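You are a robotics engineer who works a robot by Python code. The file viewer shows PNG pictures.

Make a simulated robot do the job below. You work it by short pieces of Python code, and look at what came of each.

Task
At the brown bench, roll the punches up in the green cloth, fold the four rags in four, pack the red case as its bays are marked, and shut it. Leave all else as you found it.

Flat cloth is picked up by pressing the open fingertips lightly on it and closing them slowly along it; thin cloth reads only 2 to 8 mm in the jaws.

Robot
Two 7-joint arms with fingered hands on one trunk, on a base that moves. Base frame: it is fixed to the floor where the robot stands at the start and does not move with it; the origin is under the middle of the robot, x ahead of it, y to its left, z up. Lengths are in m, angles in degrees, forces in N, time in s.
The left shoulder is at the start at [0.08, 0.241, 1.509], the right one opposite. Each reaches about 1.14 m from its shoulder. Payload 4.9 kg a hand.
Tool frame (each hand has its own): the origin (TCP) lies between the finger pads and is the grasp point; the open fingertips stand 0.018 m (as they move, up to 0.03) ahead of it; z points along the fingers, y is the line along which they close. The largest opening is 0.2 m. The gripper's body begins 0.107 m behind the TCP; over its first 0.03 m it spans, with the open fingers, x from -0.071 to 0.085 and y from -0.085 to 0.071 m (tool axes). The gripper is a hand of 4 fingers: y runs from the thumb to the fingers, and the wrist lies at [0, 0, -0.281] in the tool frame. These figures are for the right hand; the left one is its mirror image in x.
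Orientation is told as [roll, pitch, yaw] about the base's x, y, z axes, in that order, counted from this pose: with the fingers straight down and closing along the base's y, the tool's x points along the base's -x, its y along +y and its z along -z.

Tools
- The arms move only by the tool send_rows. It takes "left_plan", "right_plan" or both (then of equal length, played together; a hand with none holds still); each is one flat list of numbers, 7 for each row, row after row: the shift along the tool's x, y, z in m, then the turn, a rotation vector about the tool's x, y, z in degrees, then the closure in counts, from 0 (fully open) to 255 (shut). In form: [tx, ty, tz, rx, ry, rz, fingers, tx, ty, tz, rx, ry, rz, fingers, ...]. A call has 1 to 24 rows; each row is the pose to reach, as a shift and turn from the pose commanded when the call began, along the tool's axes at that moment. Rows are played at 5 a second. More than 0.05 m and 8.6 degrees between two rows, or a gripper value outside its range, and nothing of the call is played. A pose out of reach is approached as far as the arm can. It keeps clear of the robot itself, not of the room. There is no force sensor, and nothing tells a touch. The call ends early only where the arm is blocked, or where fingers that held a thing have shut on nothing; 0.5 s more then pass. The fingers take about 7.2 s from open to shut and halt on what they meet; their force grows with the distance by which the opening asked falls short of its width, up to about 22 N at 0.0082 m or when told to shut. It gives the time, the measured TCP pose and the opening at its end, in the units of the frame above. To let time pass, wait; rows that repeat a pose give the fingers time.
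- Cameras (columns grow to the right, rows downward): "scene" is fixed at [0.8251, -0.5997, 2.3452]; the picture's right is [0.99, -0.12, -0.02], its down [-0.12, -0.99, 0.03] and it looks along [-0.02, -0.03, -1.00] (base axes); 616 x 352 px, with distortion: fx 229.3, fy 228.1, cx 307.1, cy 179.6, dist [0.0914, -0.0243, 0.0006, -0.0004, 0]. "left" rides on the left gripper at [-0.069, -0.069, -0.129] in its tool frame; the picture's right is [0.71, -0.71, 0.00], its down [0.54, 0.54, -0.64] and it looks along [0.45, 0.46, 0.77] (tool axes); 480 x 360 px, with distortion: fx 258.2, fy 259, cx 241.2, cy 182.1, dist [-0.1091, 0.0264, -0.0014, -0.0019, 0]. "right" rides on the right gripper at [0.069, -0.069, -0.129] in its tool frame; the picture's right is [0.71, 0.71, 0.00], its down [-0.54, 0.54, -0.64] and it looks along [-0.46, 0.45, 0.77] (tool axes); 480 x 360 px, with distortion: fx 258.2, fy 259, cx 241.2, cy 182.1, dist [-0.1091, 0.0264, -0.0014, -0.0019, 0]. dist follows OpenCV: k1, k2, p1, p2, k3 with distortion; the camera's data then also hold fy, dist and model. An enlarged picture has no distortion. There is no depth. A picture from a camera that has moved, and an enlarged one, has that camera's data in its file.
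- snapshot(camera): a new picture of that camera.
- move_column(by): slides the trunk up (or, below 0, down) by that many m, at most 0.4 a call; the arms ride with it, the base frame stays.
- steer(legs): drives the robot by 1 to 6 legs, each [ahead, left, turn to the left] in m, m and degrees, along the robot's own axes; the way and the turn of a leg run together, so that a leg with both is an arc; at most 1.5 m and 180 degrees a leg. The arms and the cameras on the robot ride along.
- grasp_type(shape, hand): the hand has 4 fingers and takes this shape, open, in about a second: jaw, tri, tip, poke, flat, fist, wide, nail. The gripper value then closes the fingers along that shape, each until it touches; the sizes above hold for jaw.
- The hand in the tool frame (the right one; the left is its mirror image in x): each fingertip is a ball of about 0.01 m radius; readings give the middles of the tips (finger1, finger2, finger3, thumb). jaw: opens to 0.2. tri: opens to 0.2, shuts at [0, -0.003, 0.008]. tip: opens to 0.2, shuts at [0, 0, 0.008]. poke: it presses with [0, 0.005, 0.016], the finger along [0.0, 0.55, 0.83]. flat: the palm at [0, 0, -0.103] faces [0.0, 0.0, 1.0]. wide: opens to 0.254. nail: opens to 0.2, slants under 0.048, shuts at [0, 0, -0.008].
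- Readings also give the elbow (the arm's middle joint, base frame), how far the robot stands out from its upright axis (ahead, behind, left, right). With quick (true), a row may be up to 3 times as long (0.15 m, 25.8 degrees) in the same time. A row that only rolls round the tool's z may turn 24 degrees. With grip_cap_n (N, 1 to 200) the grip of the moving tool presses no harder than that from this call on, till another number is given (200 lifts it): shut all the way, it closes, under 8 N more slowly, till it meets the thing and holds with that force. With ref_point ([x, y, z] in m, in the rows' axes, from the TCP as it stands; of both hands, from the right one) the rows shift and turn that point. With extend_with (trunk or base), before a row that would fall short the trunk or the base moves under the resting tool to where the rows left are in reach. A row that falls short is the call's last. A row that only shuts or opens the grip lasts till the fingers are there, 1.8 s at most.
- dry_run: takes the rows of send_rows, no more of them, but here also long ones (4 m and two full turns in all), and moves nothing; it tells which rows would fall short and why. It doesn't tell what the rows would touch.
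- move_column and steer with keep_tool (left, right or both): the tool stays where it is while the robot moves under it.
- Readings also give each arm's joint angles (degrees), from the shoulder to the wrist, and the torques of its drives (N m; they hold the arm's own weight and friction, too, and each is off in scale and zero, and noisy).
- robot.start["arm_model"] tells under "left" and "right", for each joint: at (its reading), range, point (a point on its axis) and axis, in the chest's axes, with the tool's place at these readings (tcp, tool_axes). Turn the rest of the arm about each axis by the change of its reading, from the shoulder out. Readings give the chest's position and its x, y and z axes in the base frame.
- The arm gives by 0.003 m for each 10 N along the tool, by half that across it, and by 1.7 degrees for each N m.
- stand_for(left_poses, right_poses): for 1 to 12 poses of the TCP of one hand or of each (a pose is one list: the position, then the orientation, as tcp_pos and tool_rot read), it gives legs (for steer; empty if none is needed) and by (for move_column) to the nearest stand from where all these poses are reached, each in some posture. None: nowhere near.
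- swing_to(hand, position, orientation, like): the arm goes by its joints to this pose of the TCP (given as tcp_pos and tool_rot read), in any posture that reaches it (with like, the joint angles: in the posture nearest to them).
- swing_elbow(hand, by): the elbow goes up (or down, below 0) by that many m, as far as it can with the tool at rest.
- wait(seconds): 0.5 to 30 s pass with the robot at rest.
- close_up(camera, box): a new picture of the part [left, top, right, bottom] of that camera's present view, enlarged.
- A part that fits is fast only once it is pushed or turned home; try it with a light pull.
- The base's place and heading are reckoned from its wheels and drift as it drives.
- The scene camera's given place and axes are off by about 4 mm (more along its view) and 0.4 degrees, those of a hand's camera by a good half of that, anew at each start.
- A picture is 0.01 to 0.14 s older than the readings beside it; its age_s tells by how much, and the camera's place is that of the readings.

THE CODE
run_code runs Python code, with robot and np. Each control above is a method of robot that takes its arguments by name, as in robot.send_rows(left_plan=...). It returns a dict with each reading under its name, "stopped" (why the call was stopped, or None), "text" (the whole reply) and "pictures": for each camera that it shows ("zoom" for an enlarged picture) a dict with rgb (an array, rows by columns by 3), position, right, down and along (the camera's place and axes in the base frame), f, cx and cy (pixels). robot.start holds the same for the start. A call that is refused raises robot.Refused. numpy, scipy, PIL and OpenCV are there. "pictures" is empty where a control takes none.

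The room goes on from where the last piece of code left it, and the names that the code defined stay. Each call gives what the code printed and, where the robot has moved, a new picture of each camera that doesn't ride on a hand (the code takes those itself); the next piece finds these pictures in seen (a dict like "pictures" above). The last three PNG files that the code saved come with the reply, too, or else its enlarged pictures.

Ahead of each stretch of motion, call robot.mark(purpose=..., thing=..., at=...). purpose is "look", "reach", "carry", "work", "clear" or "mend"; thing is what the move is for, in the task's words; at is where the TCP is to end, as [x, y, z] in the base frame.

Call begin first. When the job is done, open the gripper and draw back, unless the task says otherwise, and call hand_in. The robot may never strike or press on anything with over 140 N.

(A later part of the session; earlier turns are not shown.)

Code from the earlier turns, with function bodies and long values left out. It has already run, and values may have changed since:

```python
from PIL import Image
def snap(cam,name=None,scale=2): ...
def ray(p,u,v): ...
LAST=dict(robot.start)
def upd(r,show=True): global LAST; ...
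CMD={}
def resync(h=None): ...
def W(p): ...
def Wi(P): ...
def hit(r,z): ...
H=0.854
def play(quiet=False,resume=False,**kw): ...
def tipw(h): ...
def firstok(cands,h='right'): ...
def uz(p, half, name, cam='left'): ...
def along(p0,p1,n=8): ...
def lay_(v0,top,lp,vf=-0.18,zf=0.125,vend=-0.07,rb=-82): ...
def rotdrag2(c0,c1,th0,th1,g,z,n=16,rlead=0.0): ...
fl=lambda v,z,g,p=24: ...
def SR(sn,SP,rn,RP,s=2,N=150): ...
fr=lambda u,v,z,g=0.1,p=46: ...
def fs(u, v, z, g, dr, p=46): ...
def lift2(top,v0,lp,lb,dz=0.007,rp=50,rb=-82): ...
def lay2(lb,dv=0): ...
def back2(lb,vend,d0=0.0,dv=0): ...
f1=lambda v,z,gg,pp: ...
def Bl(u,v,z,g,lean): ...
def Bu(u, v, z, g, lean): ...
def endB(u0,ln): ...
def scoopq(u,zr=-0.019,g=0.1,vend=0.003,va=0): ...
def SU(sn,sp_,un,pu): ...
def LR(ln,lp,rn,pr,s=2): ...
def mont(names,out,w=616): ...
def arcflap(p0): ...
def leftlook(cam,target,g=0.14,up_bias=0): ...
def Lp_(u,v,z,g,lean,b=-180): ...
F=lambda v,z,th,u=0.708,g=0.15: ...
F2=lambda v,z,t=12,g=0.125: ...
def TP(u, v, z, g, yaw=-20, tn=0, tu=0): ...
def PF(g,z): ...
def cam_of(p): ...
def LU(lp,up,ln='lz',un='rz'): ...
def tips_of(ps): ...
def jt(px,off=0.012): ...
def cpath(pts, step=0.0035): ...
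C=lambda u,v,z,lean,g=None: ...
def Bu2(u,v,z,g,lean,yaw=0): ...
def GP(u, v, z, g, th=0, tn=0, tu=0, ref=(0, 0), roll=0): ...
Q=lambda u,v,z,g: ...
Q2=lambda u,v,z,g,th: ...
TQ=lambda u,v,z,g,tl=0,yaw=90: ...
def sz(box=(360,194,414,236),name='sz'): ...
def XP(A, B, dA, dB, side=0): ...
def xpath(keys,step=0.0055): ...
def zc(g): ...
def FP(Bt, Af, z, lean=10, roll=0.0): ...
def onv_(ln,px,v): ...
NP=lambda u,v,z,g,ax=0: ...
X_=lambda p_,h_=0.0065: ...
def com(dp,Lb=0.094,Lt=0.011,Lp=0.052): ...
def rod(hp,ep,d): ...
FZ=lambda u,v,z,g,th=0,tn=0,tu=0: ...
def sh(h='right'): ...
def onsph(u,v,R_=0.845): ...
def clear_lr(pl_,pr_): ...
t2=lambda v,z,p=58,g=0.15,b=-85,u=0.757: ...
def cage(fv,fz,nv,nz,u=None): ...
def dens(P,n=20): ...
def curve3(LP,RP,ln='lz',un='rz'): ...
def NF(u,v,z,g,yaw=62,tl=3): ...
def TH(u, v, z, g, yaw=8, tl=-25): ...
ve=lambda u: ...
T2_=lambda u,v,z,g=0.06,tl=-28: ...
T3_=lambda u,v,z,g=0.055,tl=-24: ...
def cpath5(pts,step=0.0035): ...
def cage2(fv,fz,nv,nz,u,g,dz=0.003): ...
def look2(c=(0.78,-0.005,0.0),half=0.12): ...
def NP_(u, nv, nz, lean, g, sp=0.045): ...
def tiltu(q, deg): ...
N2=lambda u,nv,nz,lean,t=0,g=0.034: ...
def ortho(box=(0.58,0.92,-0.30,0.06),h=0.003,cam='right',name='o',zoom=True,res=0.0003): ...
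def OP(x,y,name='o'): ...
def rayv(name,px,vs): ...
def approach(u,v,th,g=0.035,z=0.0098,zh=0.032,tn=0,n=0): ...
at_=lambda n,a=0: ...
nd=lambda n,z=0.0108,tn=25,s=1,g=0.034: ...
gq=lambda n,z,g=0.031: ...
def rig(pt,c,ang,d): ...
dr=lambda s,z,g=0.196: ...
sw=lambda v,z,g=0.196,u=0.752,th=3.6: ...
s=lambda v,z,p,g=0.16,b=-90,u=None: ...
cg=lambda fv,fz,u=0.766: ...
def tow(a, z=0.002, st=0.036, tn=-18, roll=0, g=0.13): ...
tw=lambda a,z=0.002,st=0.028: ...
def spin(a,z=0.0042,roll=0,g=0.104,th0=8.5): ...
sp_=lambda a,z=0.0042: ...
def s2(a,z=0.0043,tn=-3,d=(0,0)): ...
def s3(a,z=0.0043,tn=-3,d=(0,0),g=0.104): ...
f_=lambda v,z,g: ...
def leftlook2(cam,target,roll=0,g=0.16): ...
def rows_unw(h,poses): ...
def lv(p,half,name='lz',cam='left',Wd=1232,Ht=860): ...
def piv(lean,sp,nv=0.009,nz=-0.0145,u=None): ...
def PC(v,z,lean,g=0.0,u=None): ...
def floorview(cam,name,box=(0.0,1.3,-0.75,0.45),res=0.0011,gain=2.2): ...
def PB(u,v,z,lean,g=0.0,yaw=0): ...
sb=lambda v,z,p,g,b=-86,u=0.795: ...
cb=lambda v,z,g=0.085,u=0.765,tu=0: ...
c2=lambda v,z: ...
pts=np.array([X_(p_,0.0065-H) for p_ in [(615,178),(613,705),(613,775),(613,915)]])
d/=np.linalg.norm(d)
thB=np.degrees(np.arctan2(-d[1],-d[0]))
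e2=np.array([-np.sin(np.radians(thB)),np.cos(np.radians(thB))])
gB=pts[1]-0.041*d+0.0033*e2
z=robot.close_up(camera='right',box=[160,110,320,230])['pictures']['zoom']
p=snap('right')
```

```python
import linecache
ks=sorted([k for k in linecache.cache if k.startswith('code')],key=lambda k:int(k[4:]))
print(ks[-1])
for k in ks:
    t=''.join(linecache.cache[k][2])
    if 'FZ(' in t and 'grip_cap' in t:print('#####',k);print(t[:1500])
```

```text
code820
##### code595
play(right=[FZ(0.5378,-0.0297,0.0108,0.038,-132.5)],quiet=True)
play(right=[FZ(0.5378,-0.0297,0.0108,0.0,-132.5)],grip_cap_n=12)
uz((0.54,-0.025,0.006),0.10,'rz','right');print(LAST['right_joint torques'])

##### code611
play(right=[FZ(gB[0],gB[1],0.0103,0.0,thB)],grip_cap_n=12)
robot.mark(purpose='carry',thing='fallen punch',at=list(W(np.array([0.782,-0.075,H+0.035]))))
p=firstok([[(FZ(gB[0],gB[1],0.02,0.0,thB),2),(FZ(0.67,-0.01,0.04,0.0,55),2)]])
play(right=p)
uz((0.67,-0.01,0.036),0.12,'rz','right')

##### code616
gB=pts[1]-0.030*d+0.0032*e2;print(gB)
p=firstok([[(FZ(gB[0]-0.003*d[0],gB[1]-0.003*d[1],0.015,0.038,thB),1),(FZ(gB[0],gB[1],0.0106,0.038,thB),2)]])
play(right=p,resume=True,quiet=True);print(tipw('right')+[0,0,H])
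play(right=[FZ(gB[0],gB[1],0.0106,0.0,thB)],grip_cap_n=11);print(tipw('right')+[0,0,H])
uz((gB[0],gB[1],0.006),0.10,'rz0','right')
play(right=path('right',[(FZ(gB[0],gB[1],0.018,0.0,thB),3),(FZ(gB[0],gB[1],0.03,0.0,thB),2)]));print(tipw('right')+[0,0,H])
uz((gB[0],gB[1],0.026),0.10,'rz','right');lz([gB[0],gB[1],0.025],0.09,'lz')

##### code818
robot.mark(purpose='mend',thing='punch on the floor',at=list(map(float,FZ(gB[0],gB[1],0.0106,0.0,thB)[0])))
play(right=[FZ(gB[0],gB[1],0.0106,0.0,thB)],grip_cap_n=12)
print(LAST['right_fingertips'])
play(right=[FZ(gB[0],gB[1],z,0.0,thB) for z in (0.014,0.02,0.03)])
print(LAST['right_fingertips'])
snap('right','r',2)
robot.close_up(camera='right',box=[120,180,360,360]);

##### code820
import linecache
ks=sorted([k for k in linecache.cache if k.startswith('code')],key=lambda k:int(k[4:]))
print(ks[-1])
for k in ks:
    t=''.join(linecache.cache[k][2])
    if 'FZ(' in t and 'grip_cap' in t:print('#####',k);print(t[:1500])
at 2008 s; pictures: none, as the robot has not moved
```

```python
robot.mark(purpose='mend',thing='punch on the floor',at=list(map(float,FZ(gB[0],gB[1],0.0106,0.0,thB)[0])))
play(right=[FZ(gB[0],gB[1],z,0.0,thB) for z in (0.022,0.016)],resume=True,quiet=True)
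play(right=[FZ(gB[0],gB[1],0.016,0.036,thB)],resume=True)
print(tipw('right')+[0,0,H])
p=snap('right','r',2)
z=robot.close_up(camera='right',box=[160,60,320,240])['pictures']['zoom'];Image.fromarray(z['rgb']).save('z_a.png')
```

```text
right t 2010.1 tcp [0.4947 0.1425 0.0241] err [-0.5  0.7  0.1] gap 0.039 q [84.1, -2.6, -3.2, 39.2, 0.2, -36.7, -82.7]
[[0.4692 0.1742 0.0133]
 [0.5251 0.169  0.0137]
 [0.5127 0.1224 0.016 ]
 [0.4737 0.1236 0.0159]]
at 2010 s; pictures: scene, s_r.png, z_a.png
```

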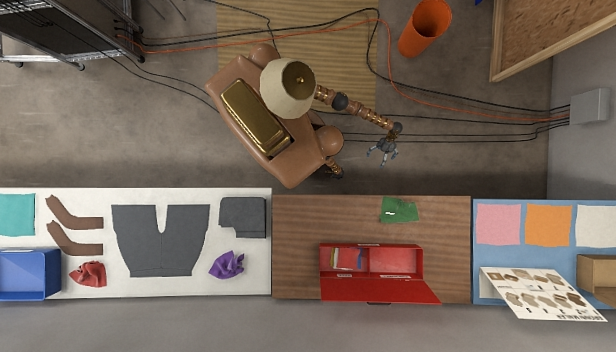

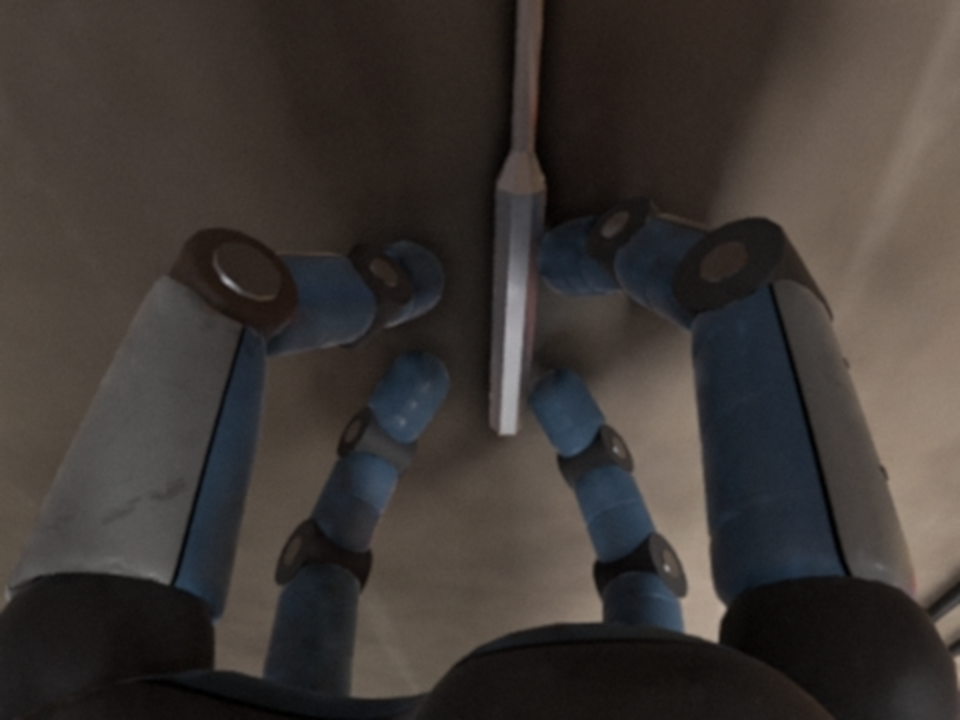

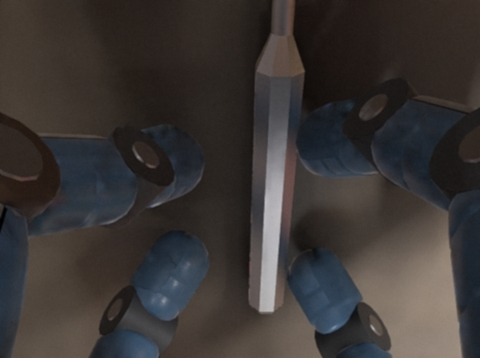

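```python
p=snap('right','r',2)
pts=[Wi(hit(ray(p,*px),0.006)) for px in [(252,215),(260.5,93),(265,0)]];print(np.round(pts,4))
r=robot.snapshot(camera='right');print(r.get('right_fingertips'),r.get('right_finger_gap'));upd(r);print(tipw('right')+[0,0,H])
```

```text
[[0.5561 0.1463 0.006 ]
 [0.4532 0.1561 0.006 ]
 [0.4063 0.1598 0.006 ]]
None None
[[0.4692 0.1742 0.0133]
 [0.5251 0.169  0.0137]
 [0.5127 0.1224 0.016 ]
 [0.4737 0.1236 0.0159]]
at 2010 s; pictures: s_r.png
```

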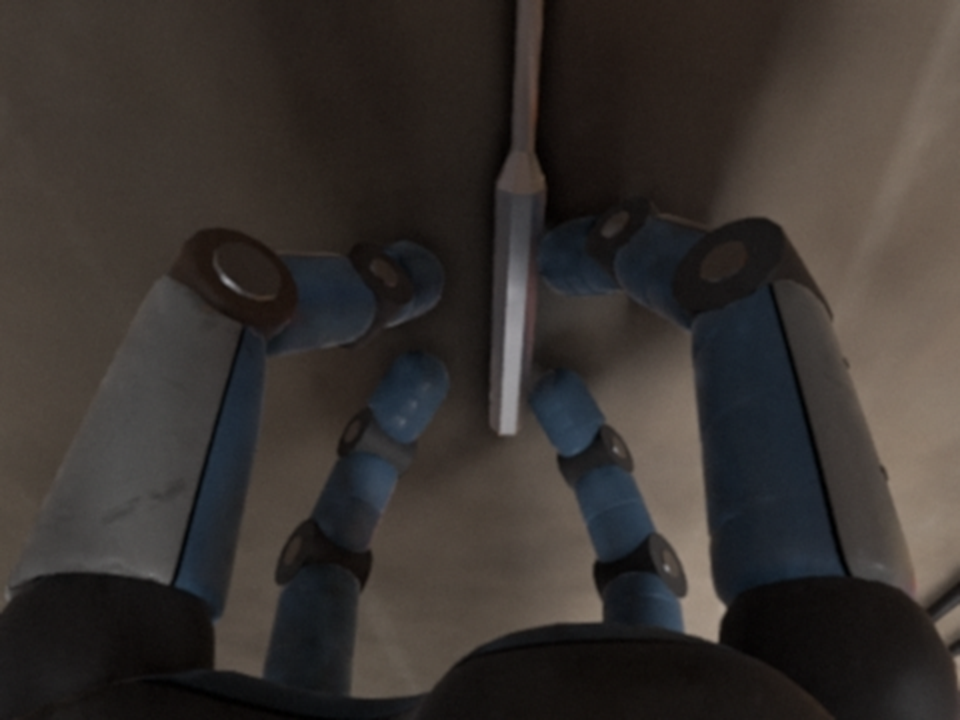

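```python
gB=np.array([0.4937,0.1550]);thB=-5.1
play(right=[FZ(gB[0],gB[1],0.015,0.040,thB),FZ(gB[0],gB[1],0.0102,0.040,thB),FZ(gB[0],gB[1],0.0102,0.040,thB)],resume=True);print(tipw('right')+[0,0,H])
p=snap('right','r',2)
pts=[Wi(hit(ray(p,*px),0.006)) for px in [(237,220),(235,90),(235,0)]];print(np.round(pts,4))
```

```text
right t 2010.9 tcp [0.494  0.1546 0.0195] err [ 0.3 -0.4  1.3] gap 0.0396 q [83.1, -2.7, -4.4, 38.0, -0.3, -35.1, -79.2]
[[0.475  0.1778 0.0119]
 [0.5164 0.1737 0.0115]
 [0.5132 0.1321 0.0123]
 [0.4714 0.136  0.0111]]
[[0.5553 0.1448 0.006 ]
 [0.4479 0.1545 0.006 ]
 [0.4044 0.1591 0.006 ]]
at 2011 s; pictures: scene, s_r.png
```

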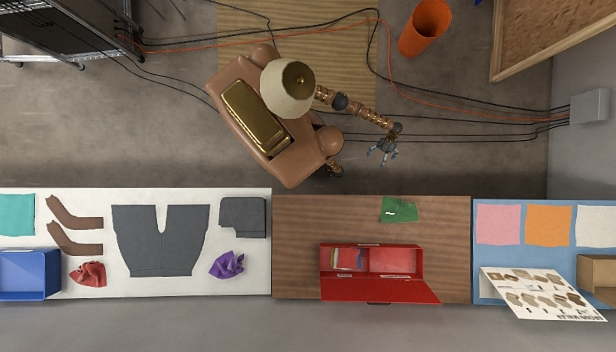

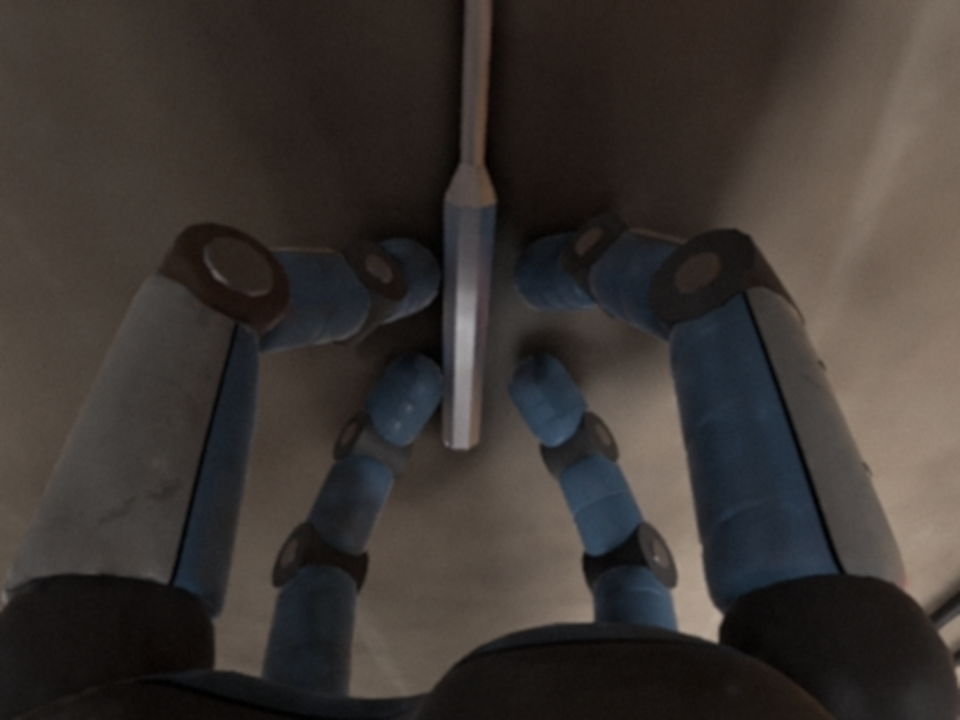

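```python
gB=np.array([0.4935,0.1522]);thB=-5.6
play(right=[FZ(gB[0],gB[1],0.0102,0.038,thB),FZ(gB[0],gB[1],0.0100,0.0,thB),FZ(gB[0],gB[1],0.0100,0.0,thB)],grip_cap_n=11,resume=True);print(tipw('right')+[0,0,H]);print(LAST['right_fingertips'])
p=snap('right','r',2)
```

```text
right t 2012.5 tcp [0.4941 0.1524 0.0187] err [0.6 0.1 0.7] gap 0.0213 q [83.2, -2.3, -4.2, 37.3, -0.1, -35.0, -79.2]
[[0.4819 0.17   0.0116]
 [0.5087 0.1664 0.0105]
 [0.5041 0.1388 0.013 ]
 [0.481  0.1414 0.0117]]
[[0.0213, 0.0018, 0.0072], [0.0015, 0.0202, 0.0082], [-0.0169, -0.0009, 0.0056], [-0.0002, -0.0171, 0.007]]
at 2013 s; pictures: scene, s_r.png
```

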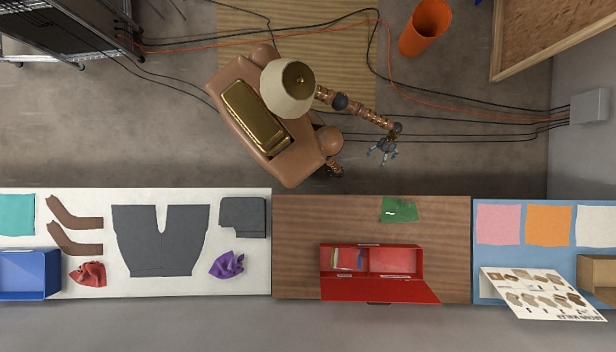

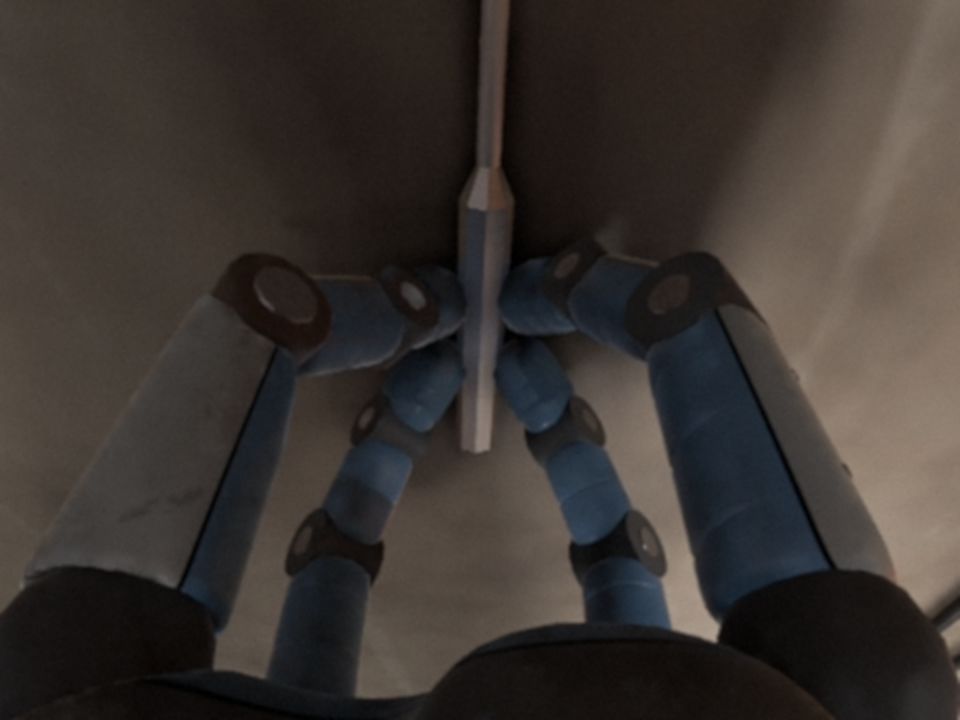

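```python
robot.mark(purpose='carry',thing='punch from the floor',at=list(map(float,W([0.78,-0.08,H+0.03]))))
play(right=[FZ(gB[0],gB[1],z,0.0,thB) for z in (0.013,0.017,0.023,0.032)]);print(tipw('right')+[0,0,H]);print(LAST['right_fingertips'])
p=snap('right','r',2)
lv([0.495,0.15,0.03-H],0.12,'l','left')
```

```text
right t 2013.9 tcp [0.4934 0.1519 0.0405] err [-0.1 -0.3  0.5] gap 0.0198 q [83.1, -6.8, -3.3, 47.6, -0.7, -40.8, -79.5]
[[0.4862 0.1643 0.0365]
 [0.5041 0.1652 0.0341]
 [0.5006 0.1386 0.0345]
 [0.4825 0.1425 0.0351]]
[[0.0141, 0.0023, 0.004], [0.0034, 0.0167, 0.0064], [-0.0149, -0.0029, 0.006], [-0.0004, -0.0144, 0.0054]]
at 2014 s; pictures: scene, s_r.png, z_l.png
```

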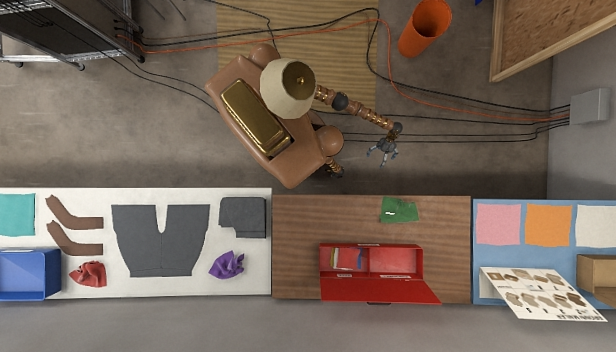

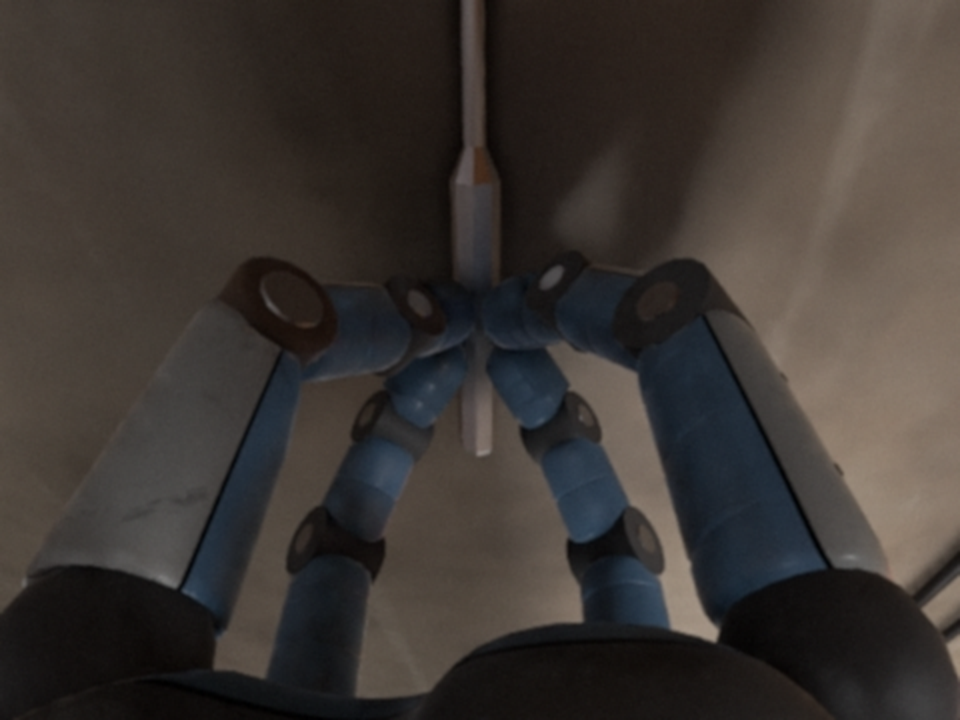

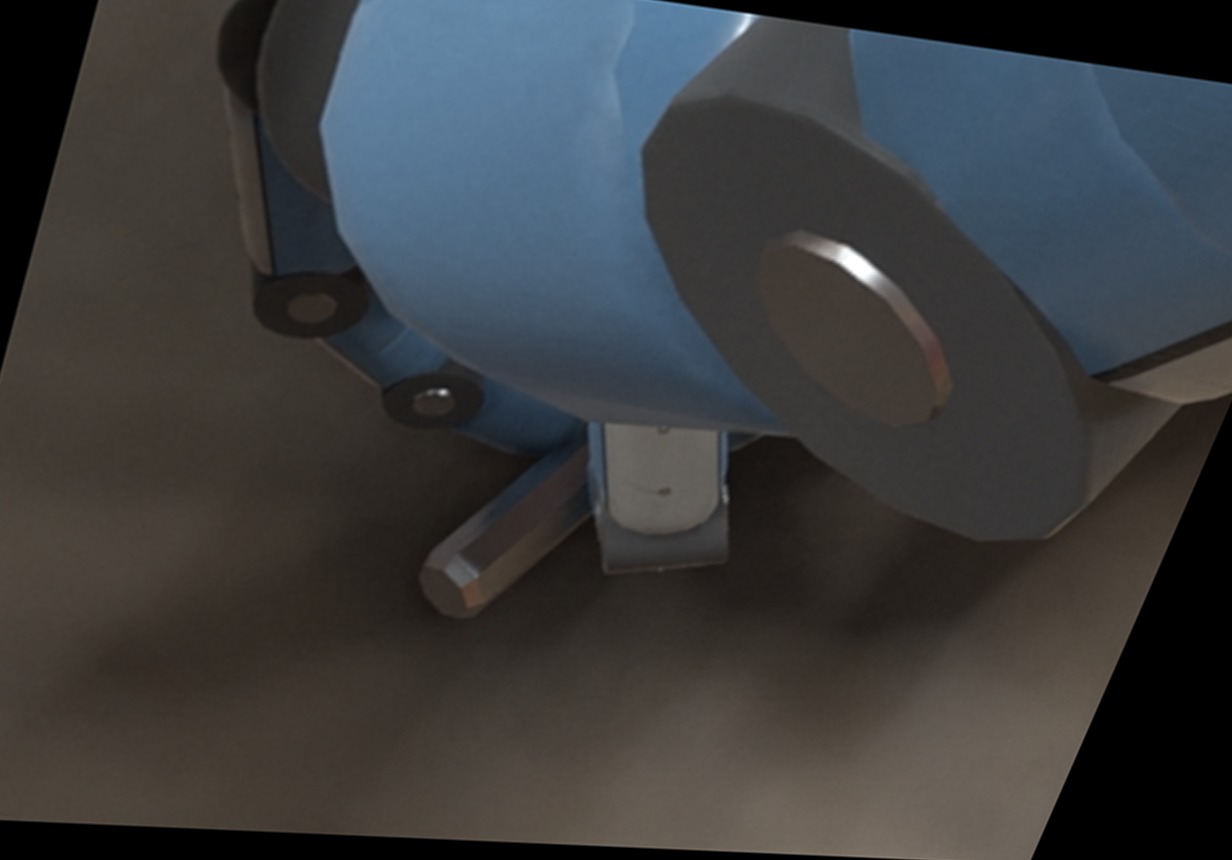

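```python
robot.mark(purpose='mend',thing='punch on the floor',at=list(map(float,FZ(gB[0]-0.01,gB[1],0.0106,0.0,thB)[0])))
play(right=[FZ(gB[0],gB[1],z,0.0,thB) for z in (0.022,0.015,0.0125)],resume=True,quiet=True)
play(right=[FZ(gB[0],gB[1],0.0125,0.038,thB)],resume=True)
print(tipw('right')+[0,0,H])
p=snap('right','r',2)
z=robot.close_up(camera='right',box=[160,60,320,240])['pictures']['zoom'];Image.fromarray(z['rgb']).save('z_a.png')
```

```text
right t 2016.2 tcp [0.4984 0.1475 0.0265] err [ 4.3 -5.3  6. ] gap 0.0378 q [82.6, -3.3, -3.2, 40.4, -0.1, -36.7, -79.6]
[[0.4881 0.1615 0.0245]
 [0.5207 0.1662 0.0183]
 [0.5168 0.125  0.0182]
 [0.476  0.1291 0.0181]]
at 2016 s; pictures: scene, s_r.png, z_a.png
```

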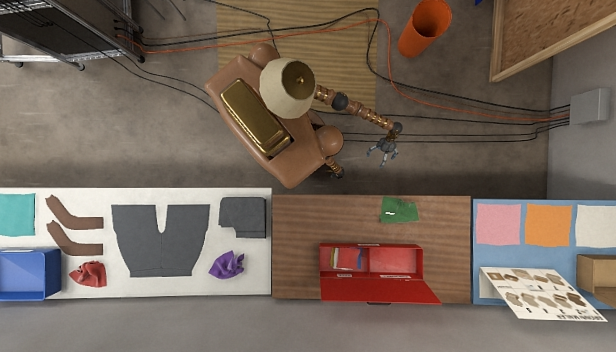

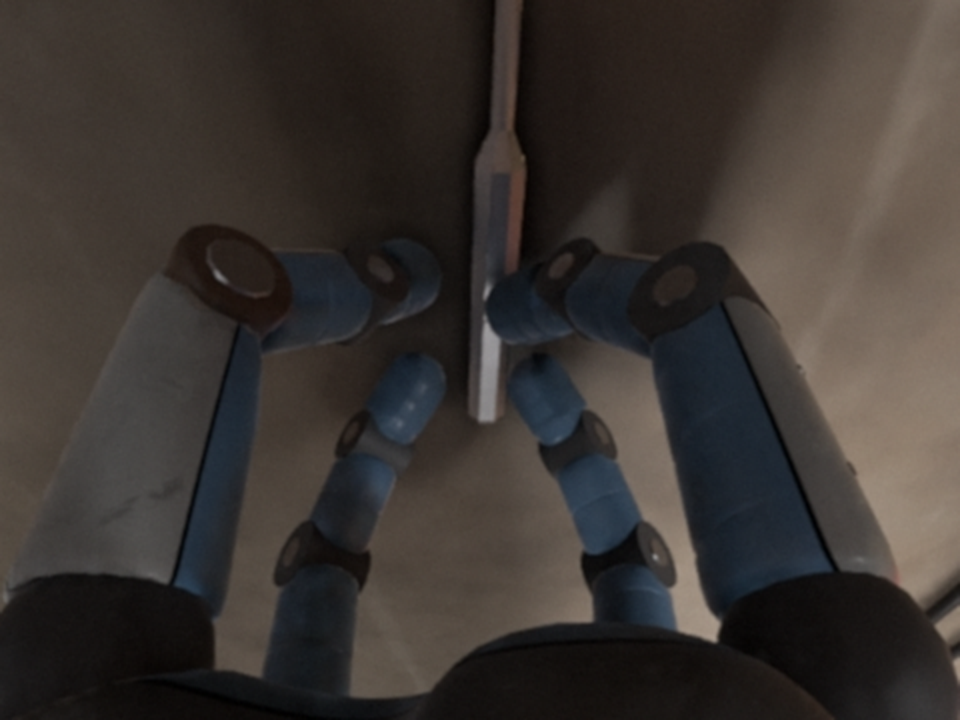

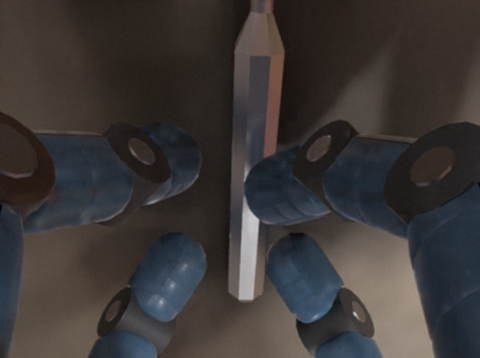

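```python
play(right=[FZ(gB[0]+0.002,gB[1]-0.002,0.019,0.038,thB),FZ(gB[0],gB[1],0.026,0.040,thB),FZ(gB[0]-0.005,gB[1]+0.001,0.028,0.040,thB)],resume=True)
print(tipw('right')+[0,0,H])
p=snap('right','r',2)
z=robot.close_up(camera='right',box=[160,40,320,220])['pictures']['zoom'];Image.fromarray(z['rgb']).save('z_a.png')
```

```text
right t 2017.4 tcp [0.4886 0.1529 0.0358] err [ 0.1 -0.3 -0.2] gap 0.0396 q [82.6, -6.7, -2.3, 46.3, 0.0, -39.4, -80.6]
[[0.4697 0.1765 0.0276]
 [0.5116 0.1714 0.028 ]
 [0.5078 0.1298 0.0269]
 [0.4654 0.1334 0.0276]]
at 2017 s; pictures: scene, s_r.png, z_a.png
```

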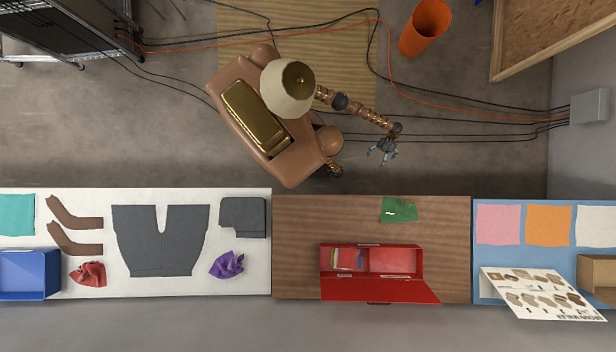

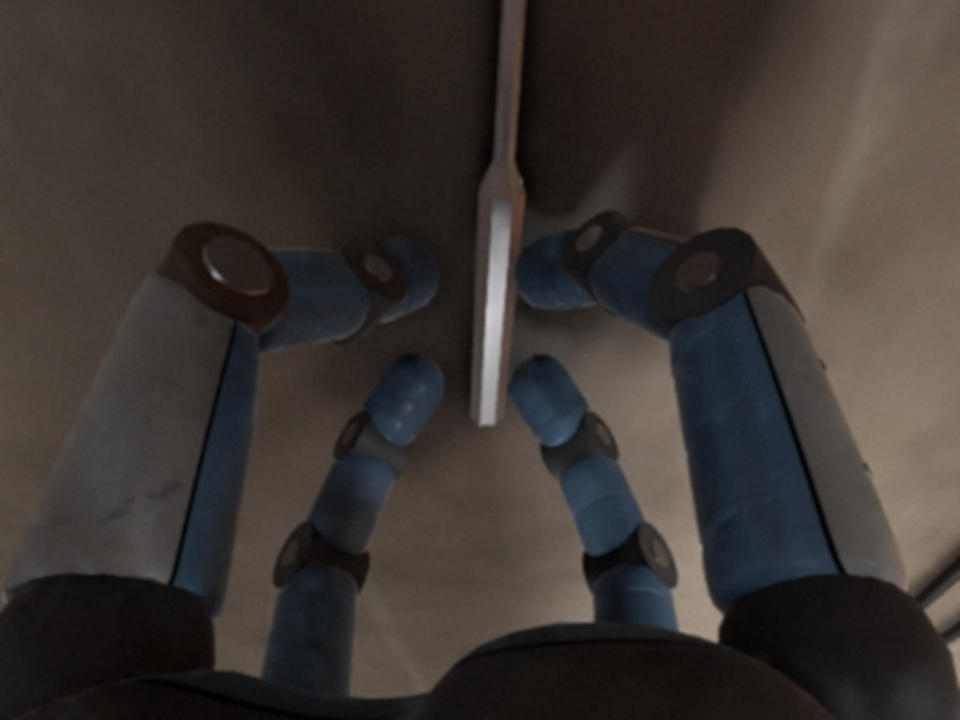

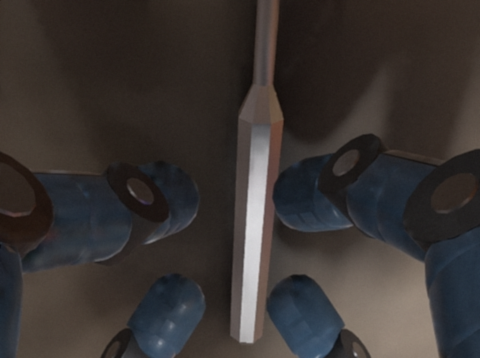

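```python
pts=[Wi(hit(ray(p,*px),0.0075))[:2] for px in [(243,211),(250.5,101),(257,0)]];print(np.round(pts,4))
d=pts[2]-pts[0];d/=np.linalg.norm(d);thB=np.degrees(np.arctan2(-d[1],-d[0]));e2=np.array([d[1],-d[0]]);print(thB,e2)
gB=pts[1]-0.029*d+0.002*e2;print(gB)
play(right=[FZ(gB[0],gB[1],0.022,0.040,thB),FZ(gB[0],gB[1],0.014,0.040,thB),FZ(gB[0],gB[1],0.0102,0.040,thB)],resume=True);print(tipw('right')+[0,0,H])
p=snap('right','r',2)
```

```text
[[0.5556 0.147 ]
 [0.456  0.1612]
 [0.401  0.169 ]]
-8.109238523326937 [0.1411 0.99  ]
[0.485  0.1591]
right t 2018.4 tcp [0.4854 0.1589 0.0194] err [ 0.3 -0.2  1.2] gap 0.0399 q [82.2, -4.0, -2.9, 39.2, -0.2, -35.1, -77.0]
[[0.4674 0.1834 0.0112]
 [0.5091 0.1765 0.0115]
 [0.5025 0.1359 0.0118]
 [0.4614 0.1405 0.0113]]
at 2018 s; pictures: scene, s_r.png
```

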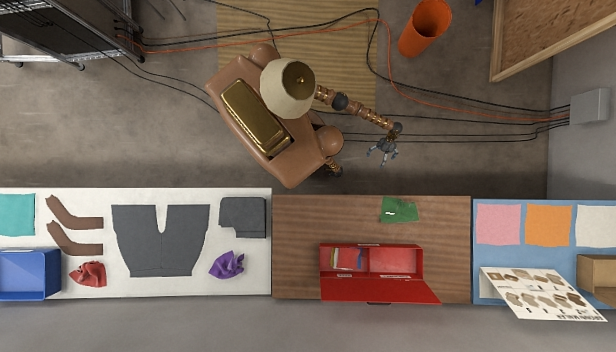

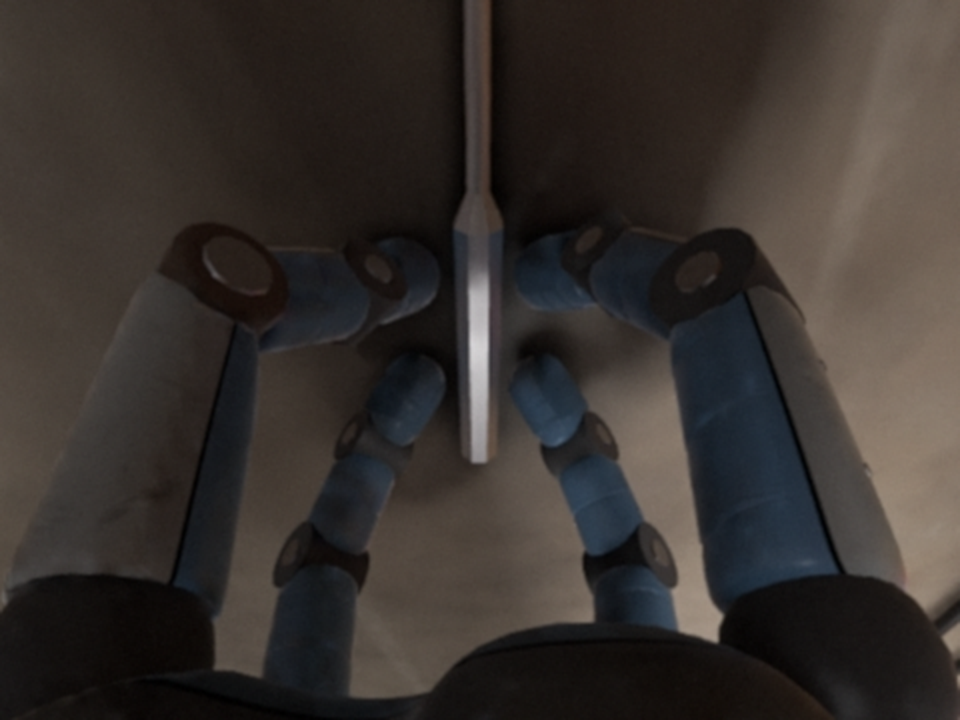

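```python
play(right=[FZ(gB[0],gB[1],0.0097,0.0,thB),FZ(gB[0],gB[1],0.0097,0.0,thB),FZ(gB[0],gB[1],0.0097,0.0,thB)],grip_cap_n=10,resume=True);print(tipw('right')+[0,0,H]);print(LAST['right_fingertips'])
robot.mark(purpose='carry',thing='punch from the floor',at=list(map(float,W([0.78,-0.08,H+0.03]))))
play(right=[FZ(gB[0],gB[1],z,0.0,thB) for z in (0.013,0.017,0.023,0.032)]);print(tipw('right')+[0,0,H]);print(LAST['right_fingertips'])
p=snap('right','r',2)
lv([0.495,0.15,0.03-H],0.12,'l','left')
```

```text
right t 2020.5 tcp [0.4853 0.159  0.0194] err [ 0.2 -0.1  1.7] gap 0.0195 q [82.2, -4.0, -2.9, 39.3, -0.1, -35.1, -77.3]
[[0.4771 0.1753 0.0123]
 [0.4972 0.1726 0.0139]
 [0.4909 0.146  0.0145]
 [0.4712 0.1481 0.0118]]
[[0.0179, 0.0033, 0.0071], [0.0036, 0.0177, 0.0055], [-0.0138, -0.0034, 0.0049], [-0.0002, -0.0178, 0.0076]]
right t 2022.3 tcp [0.4862 0.1589 0.0397] err [ 1.1 -0.3 -0.3] gap 0.0189 q [82.0, -8.0, -2.3, 48.5, -0.3, -40.3, -77.3]
[[0.4795 0.1736 0.0338]
 [0.4978 0.171  0.034 ]
 [0.4927 0.1463 0.0337]
 [0.4757 0.1508 0.0334]]
[[0.0157, 0.0035, 0.0059], [0.0026, 0.0166, 0.0057], [-0.014, -0.0024, 0.006], [-0.0002, -0.0133, 0.0063]]
at 2022 s; pictures: scene, s_r.png, z_l.png
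```

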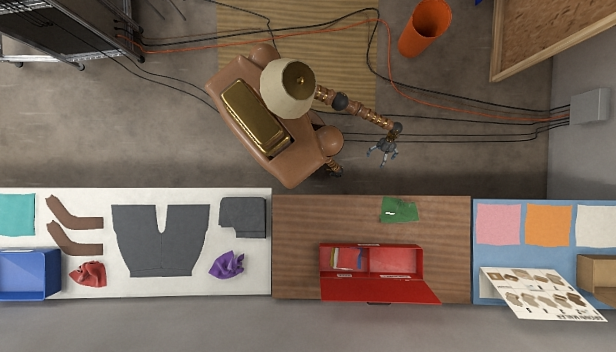

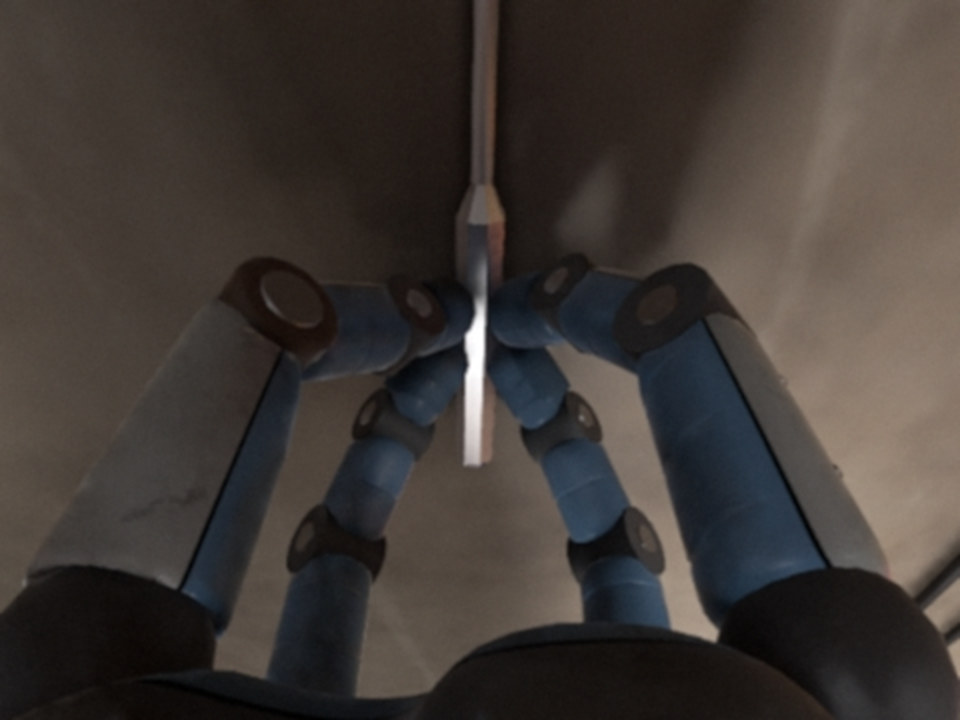

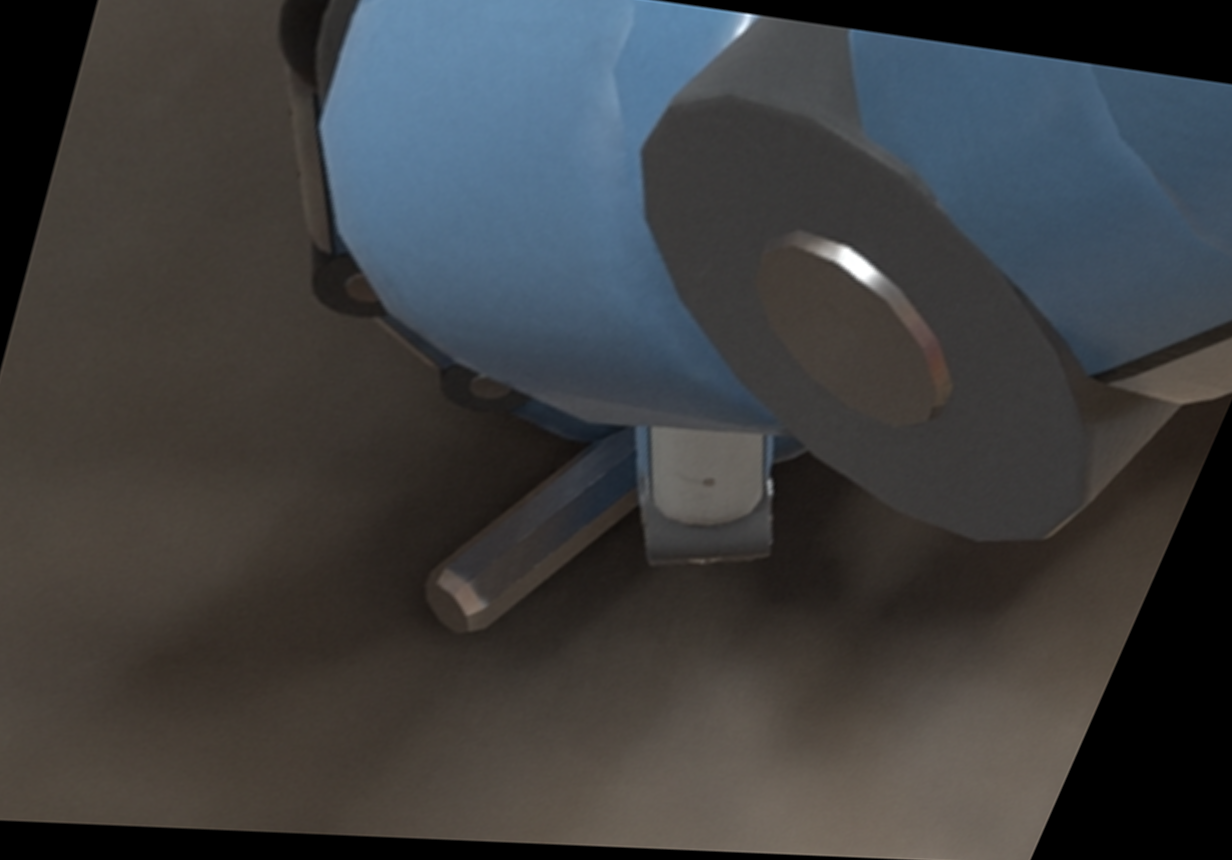

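```python
play(right=[FZ(gB[0],gB[1],z,0.0,thB) for z in (0.036,0.041,0.047,0.053,0.06)]);print(tipw('right')+[0,0,H]);print(LAST['right_fingertips'])
p=snap('right','r',2)
z=robot.close_up(camera='right',box=[160,80,320,240])['pictures']['zoom'];Image.fromarray(z['rgb']).resize((900,900),Image.LANCZOS).save('z_a.png')
lv([0.495,0.15,0.05-H],0.12,'l','left')
```

```text
right t 2023.8 tcp [0.4855 0.159  0.0676] err [ 0.4 -0.2 -0.4] gap 0.0189 q [86.2, -12.2, -4.4, 58.3, -1.0, -45.9, -79.1]
[[0.4788 0.1736 0.0617]
 [0.4971 0.1711 0.0619]
 [0.492  0.1463 0.0616]
 [0.475  0.1508 0.0613]]
[[0.0157, 0.0035, 0.0059], [0.0026, 0.0166, 0.0057], [-0.014, -0.0024, 0.006], [-0.0002, -0.0133, 0.0063]]
at 2024 s; pictures: scene, s_r.png, z_a.png, z_l.png
```

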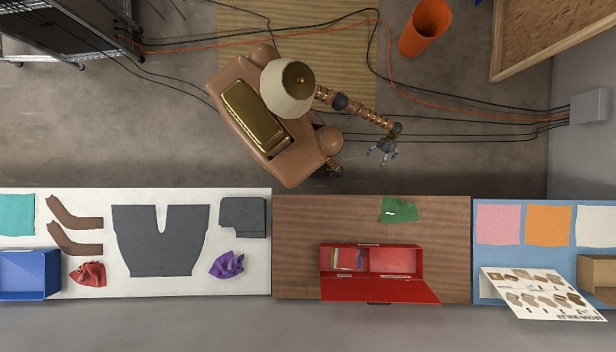

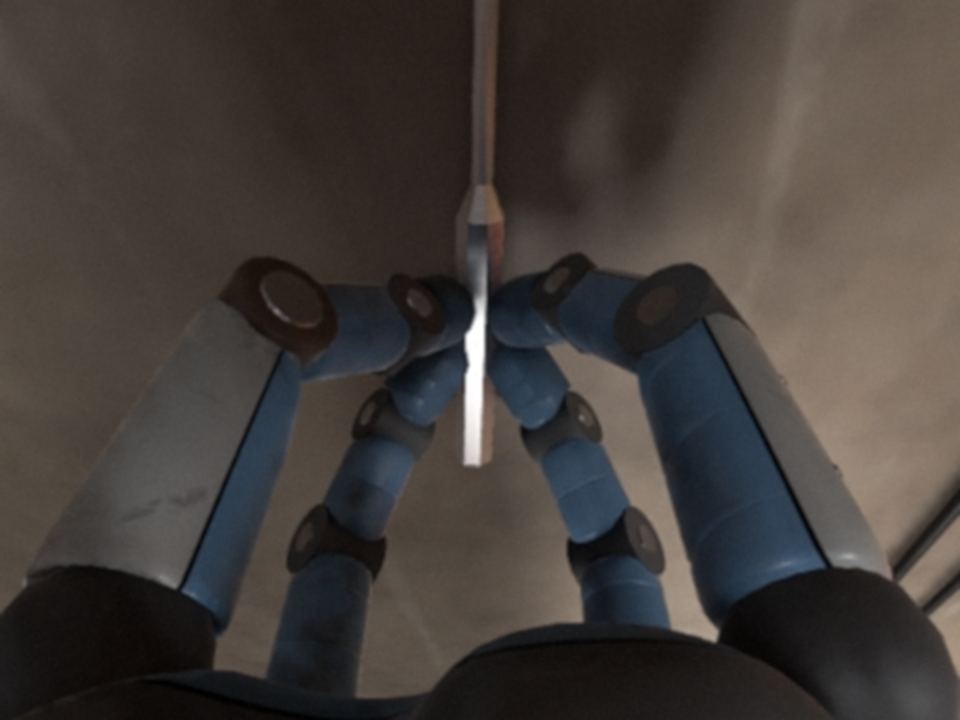

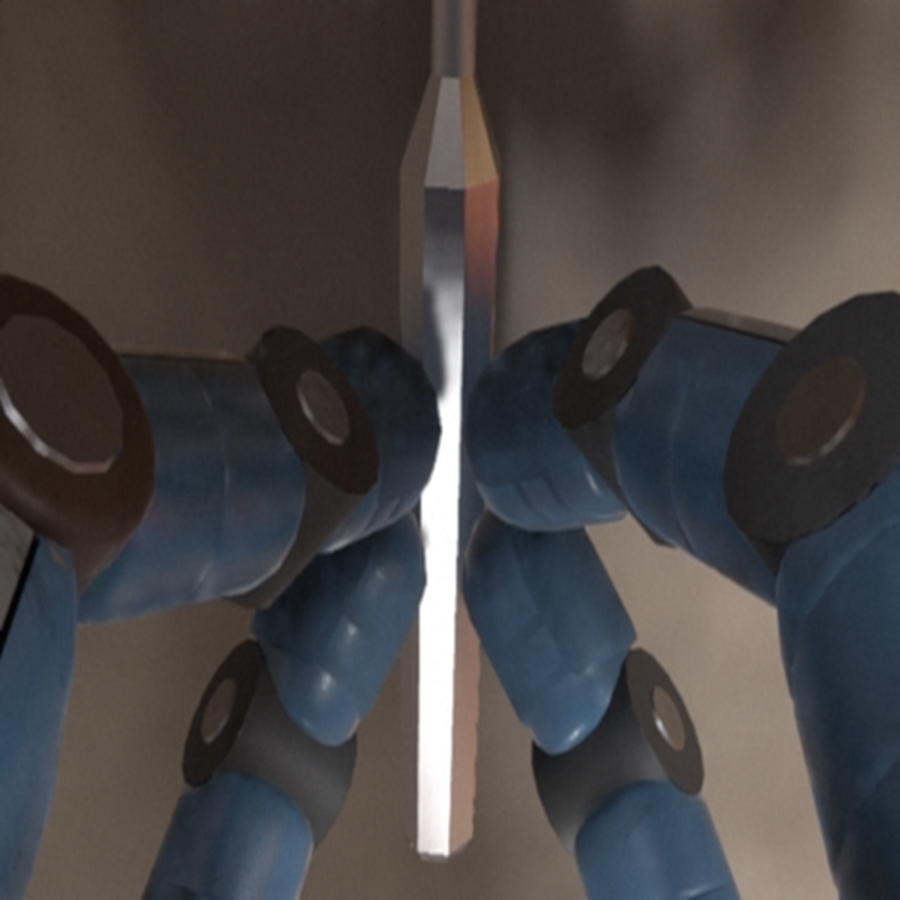

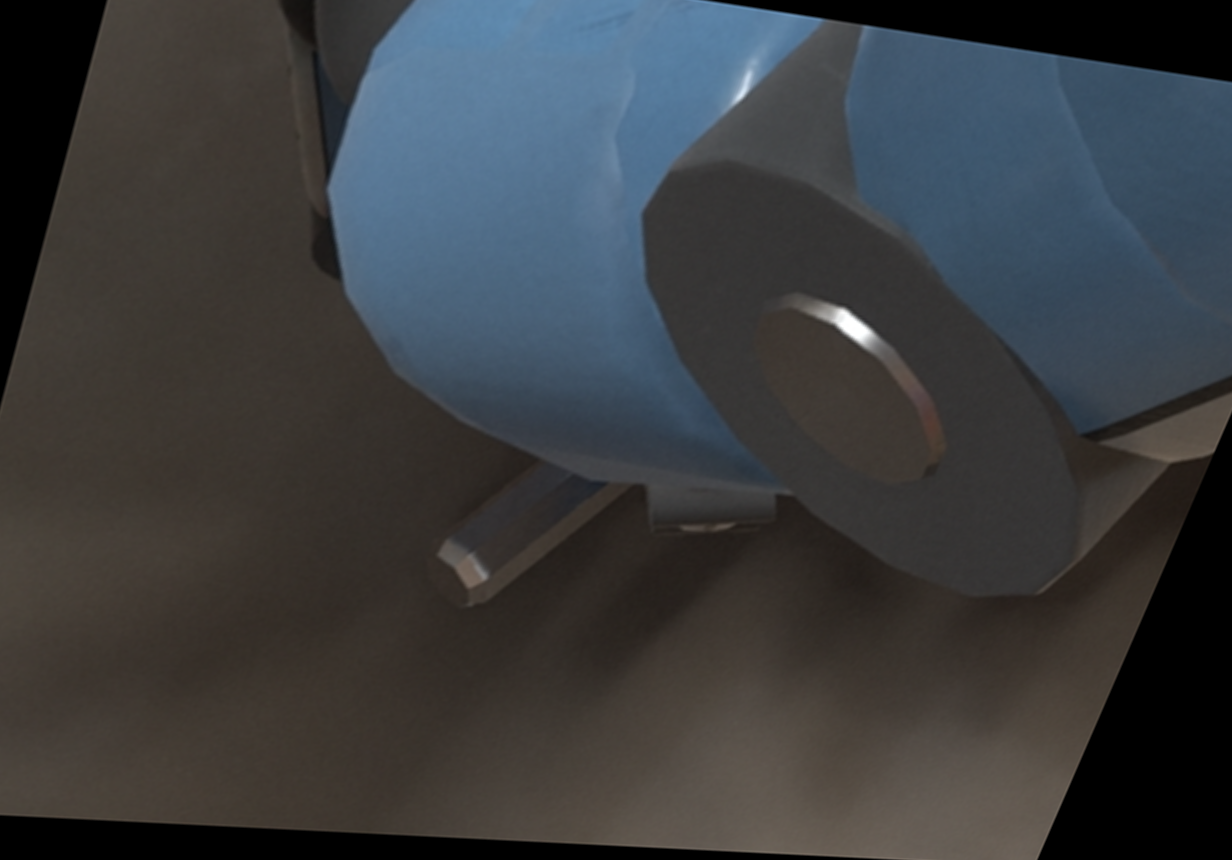

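```python
print(LAST['chest position'])
r=upd(robot.move_column(by=float(min(0.4,1.508-LAST['chest position'][2]))));resync();CMD['right'][2]=255
print(LAST['chest position'],LAST['trunk travel left (down, up)'],LAST['right_fingertips'],Wi(CMD['right'][0]),LAST['right_joint angles'])
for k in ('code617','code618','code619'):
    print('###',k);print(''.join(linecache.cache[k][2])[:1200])
```

```text
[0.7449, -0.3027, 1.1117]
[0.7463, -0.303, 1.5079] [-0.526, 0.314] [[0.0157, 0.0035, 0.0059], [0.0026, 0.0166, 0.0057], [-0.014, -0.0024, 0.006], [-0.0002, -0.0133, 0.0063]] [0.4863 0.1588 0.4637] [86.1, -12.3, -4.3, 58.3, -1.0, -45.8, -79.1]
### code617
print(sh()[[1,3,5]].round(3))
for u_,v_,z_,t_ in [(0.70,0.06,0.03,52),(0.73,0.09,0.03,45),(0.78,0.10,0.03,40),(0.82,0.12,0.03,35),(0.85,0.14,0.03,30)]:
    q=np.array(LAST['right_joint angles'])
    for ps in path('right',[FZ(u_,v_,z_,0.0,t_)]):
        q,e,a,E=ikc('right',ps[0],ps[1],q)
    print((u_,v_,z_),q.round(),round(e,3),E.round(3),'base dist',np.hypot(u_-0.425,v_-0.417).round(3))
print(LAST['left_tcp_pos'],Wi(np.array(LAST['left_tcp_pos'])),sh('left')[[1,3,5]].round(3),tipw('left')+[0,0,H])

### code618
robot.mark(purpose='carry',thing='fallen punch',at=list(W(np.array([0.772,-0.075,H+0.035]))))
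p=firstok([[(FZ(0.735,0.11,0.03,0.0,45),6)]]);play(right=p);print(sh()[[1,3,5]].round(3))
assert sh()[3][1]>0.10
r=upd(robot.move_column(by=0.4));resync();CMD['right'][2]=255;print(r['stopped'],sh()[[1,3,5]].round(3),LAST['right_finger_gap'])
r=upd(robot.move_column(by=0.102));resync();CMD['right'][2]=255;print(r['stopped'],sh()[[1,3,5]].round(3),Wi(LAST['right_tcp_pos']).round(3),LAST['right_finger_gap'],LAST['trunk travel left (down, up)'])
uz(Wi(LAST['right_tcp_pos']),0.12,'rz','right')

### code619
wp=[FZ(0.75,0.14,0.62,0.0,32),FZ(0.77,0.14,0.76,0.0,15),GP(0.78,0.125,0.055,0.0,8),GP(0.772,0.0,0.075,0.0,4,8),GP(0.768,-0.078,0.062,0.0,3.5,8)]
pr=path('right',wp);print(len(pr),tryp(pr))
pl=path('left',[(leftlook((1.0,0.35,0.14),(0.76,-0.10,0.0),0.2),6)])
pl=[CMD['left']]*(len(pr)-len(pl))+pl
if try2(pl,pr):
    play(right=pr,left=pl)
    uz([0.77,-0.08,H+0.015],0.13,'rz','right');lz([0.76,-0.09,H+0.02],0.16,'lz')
at 2029 s; pictures: scene
```

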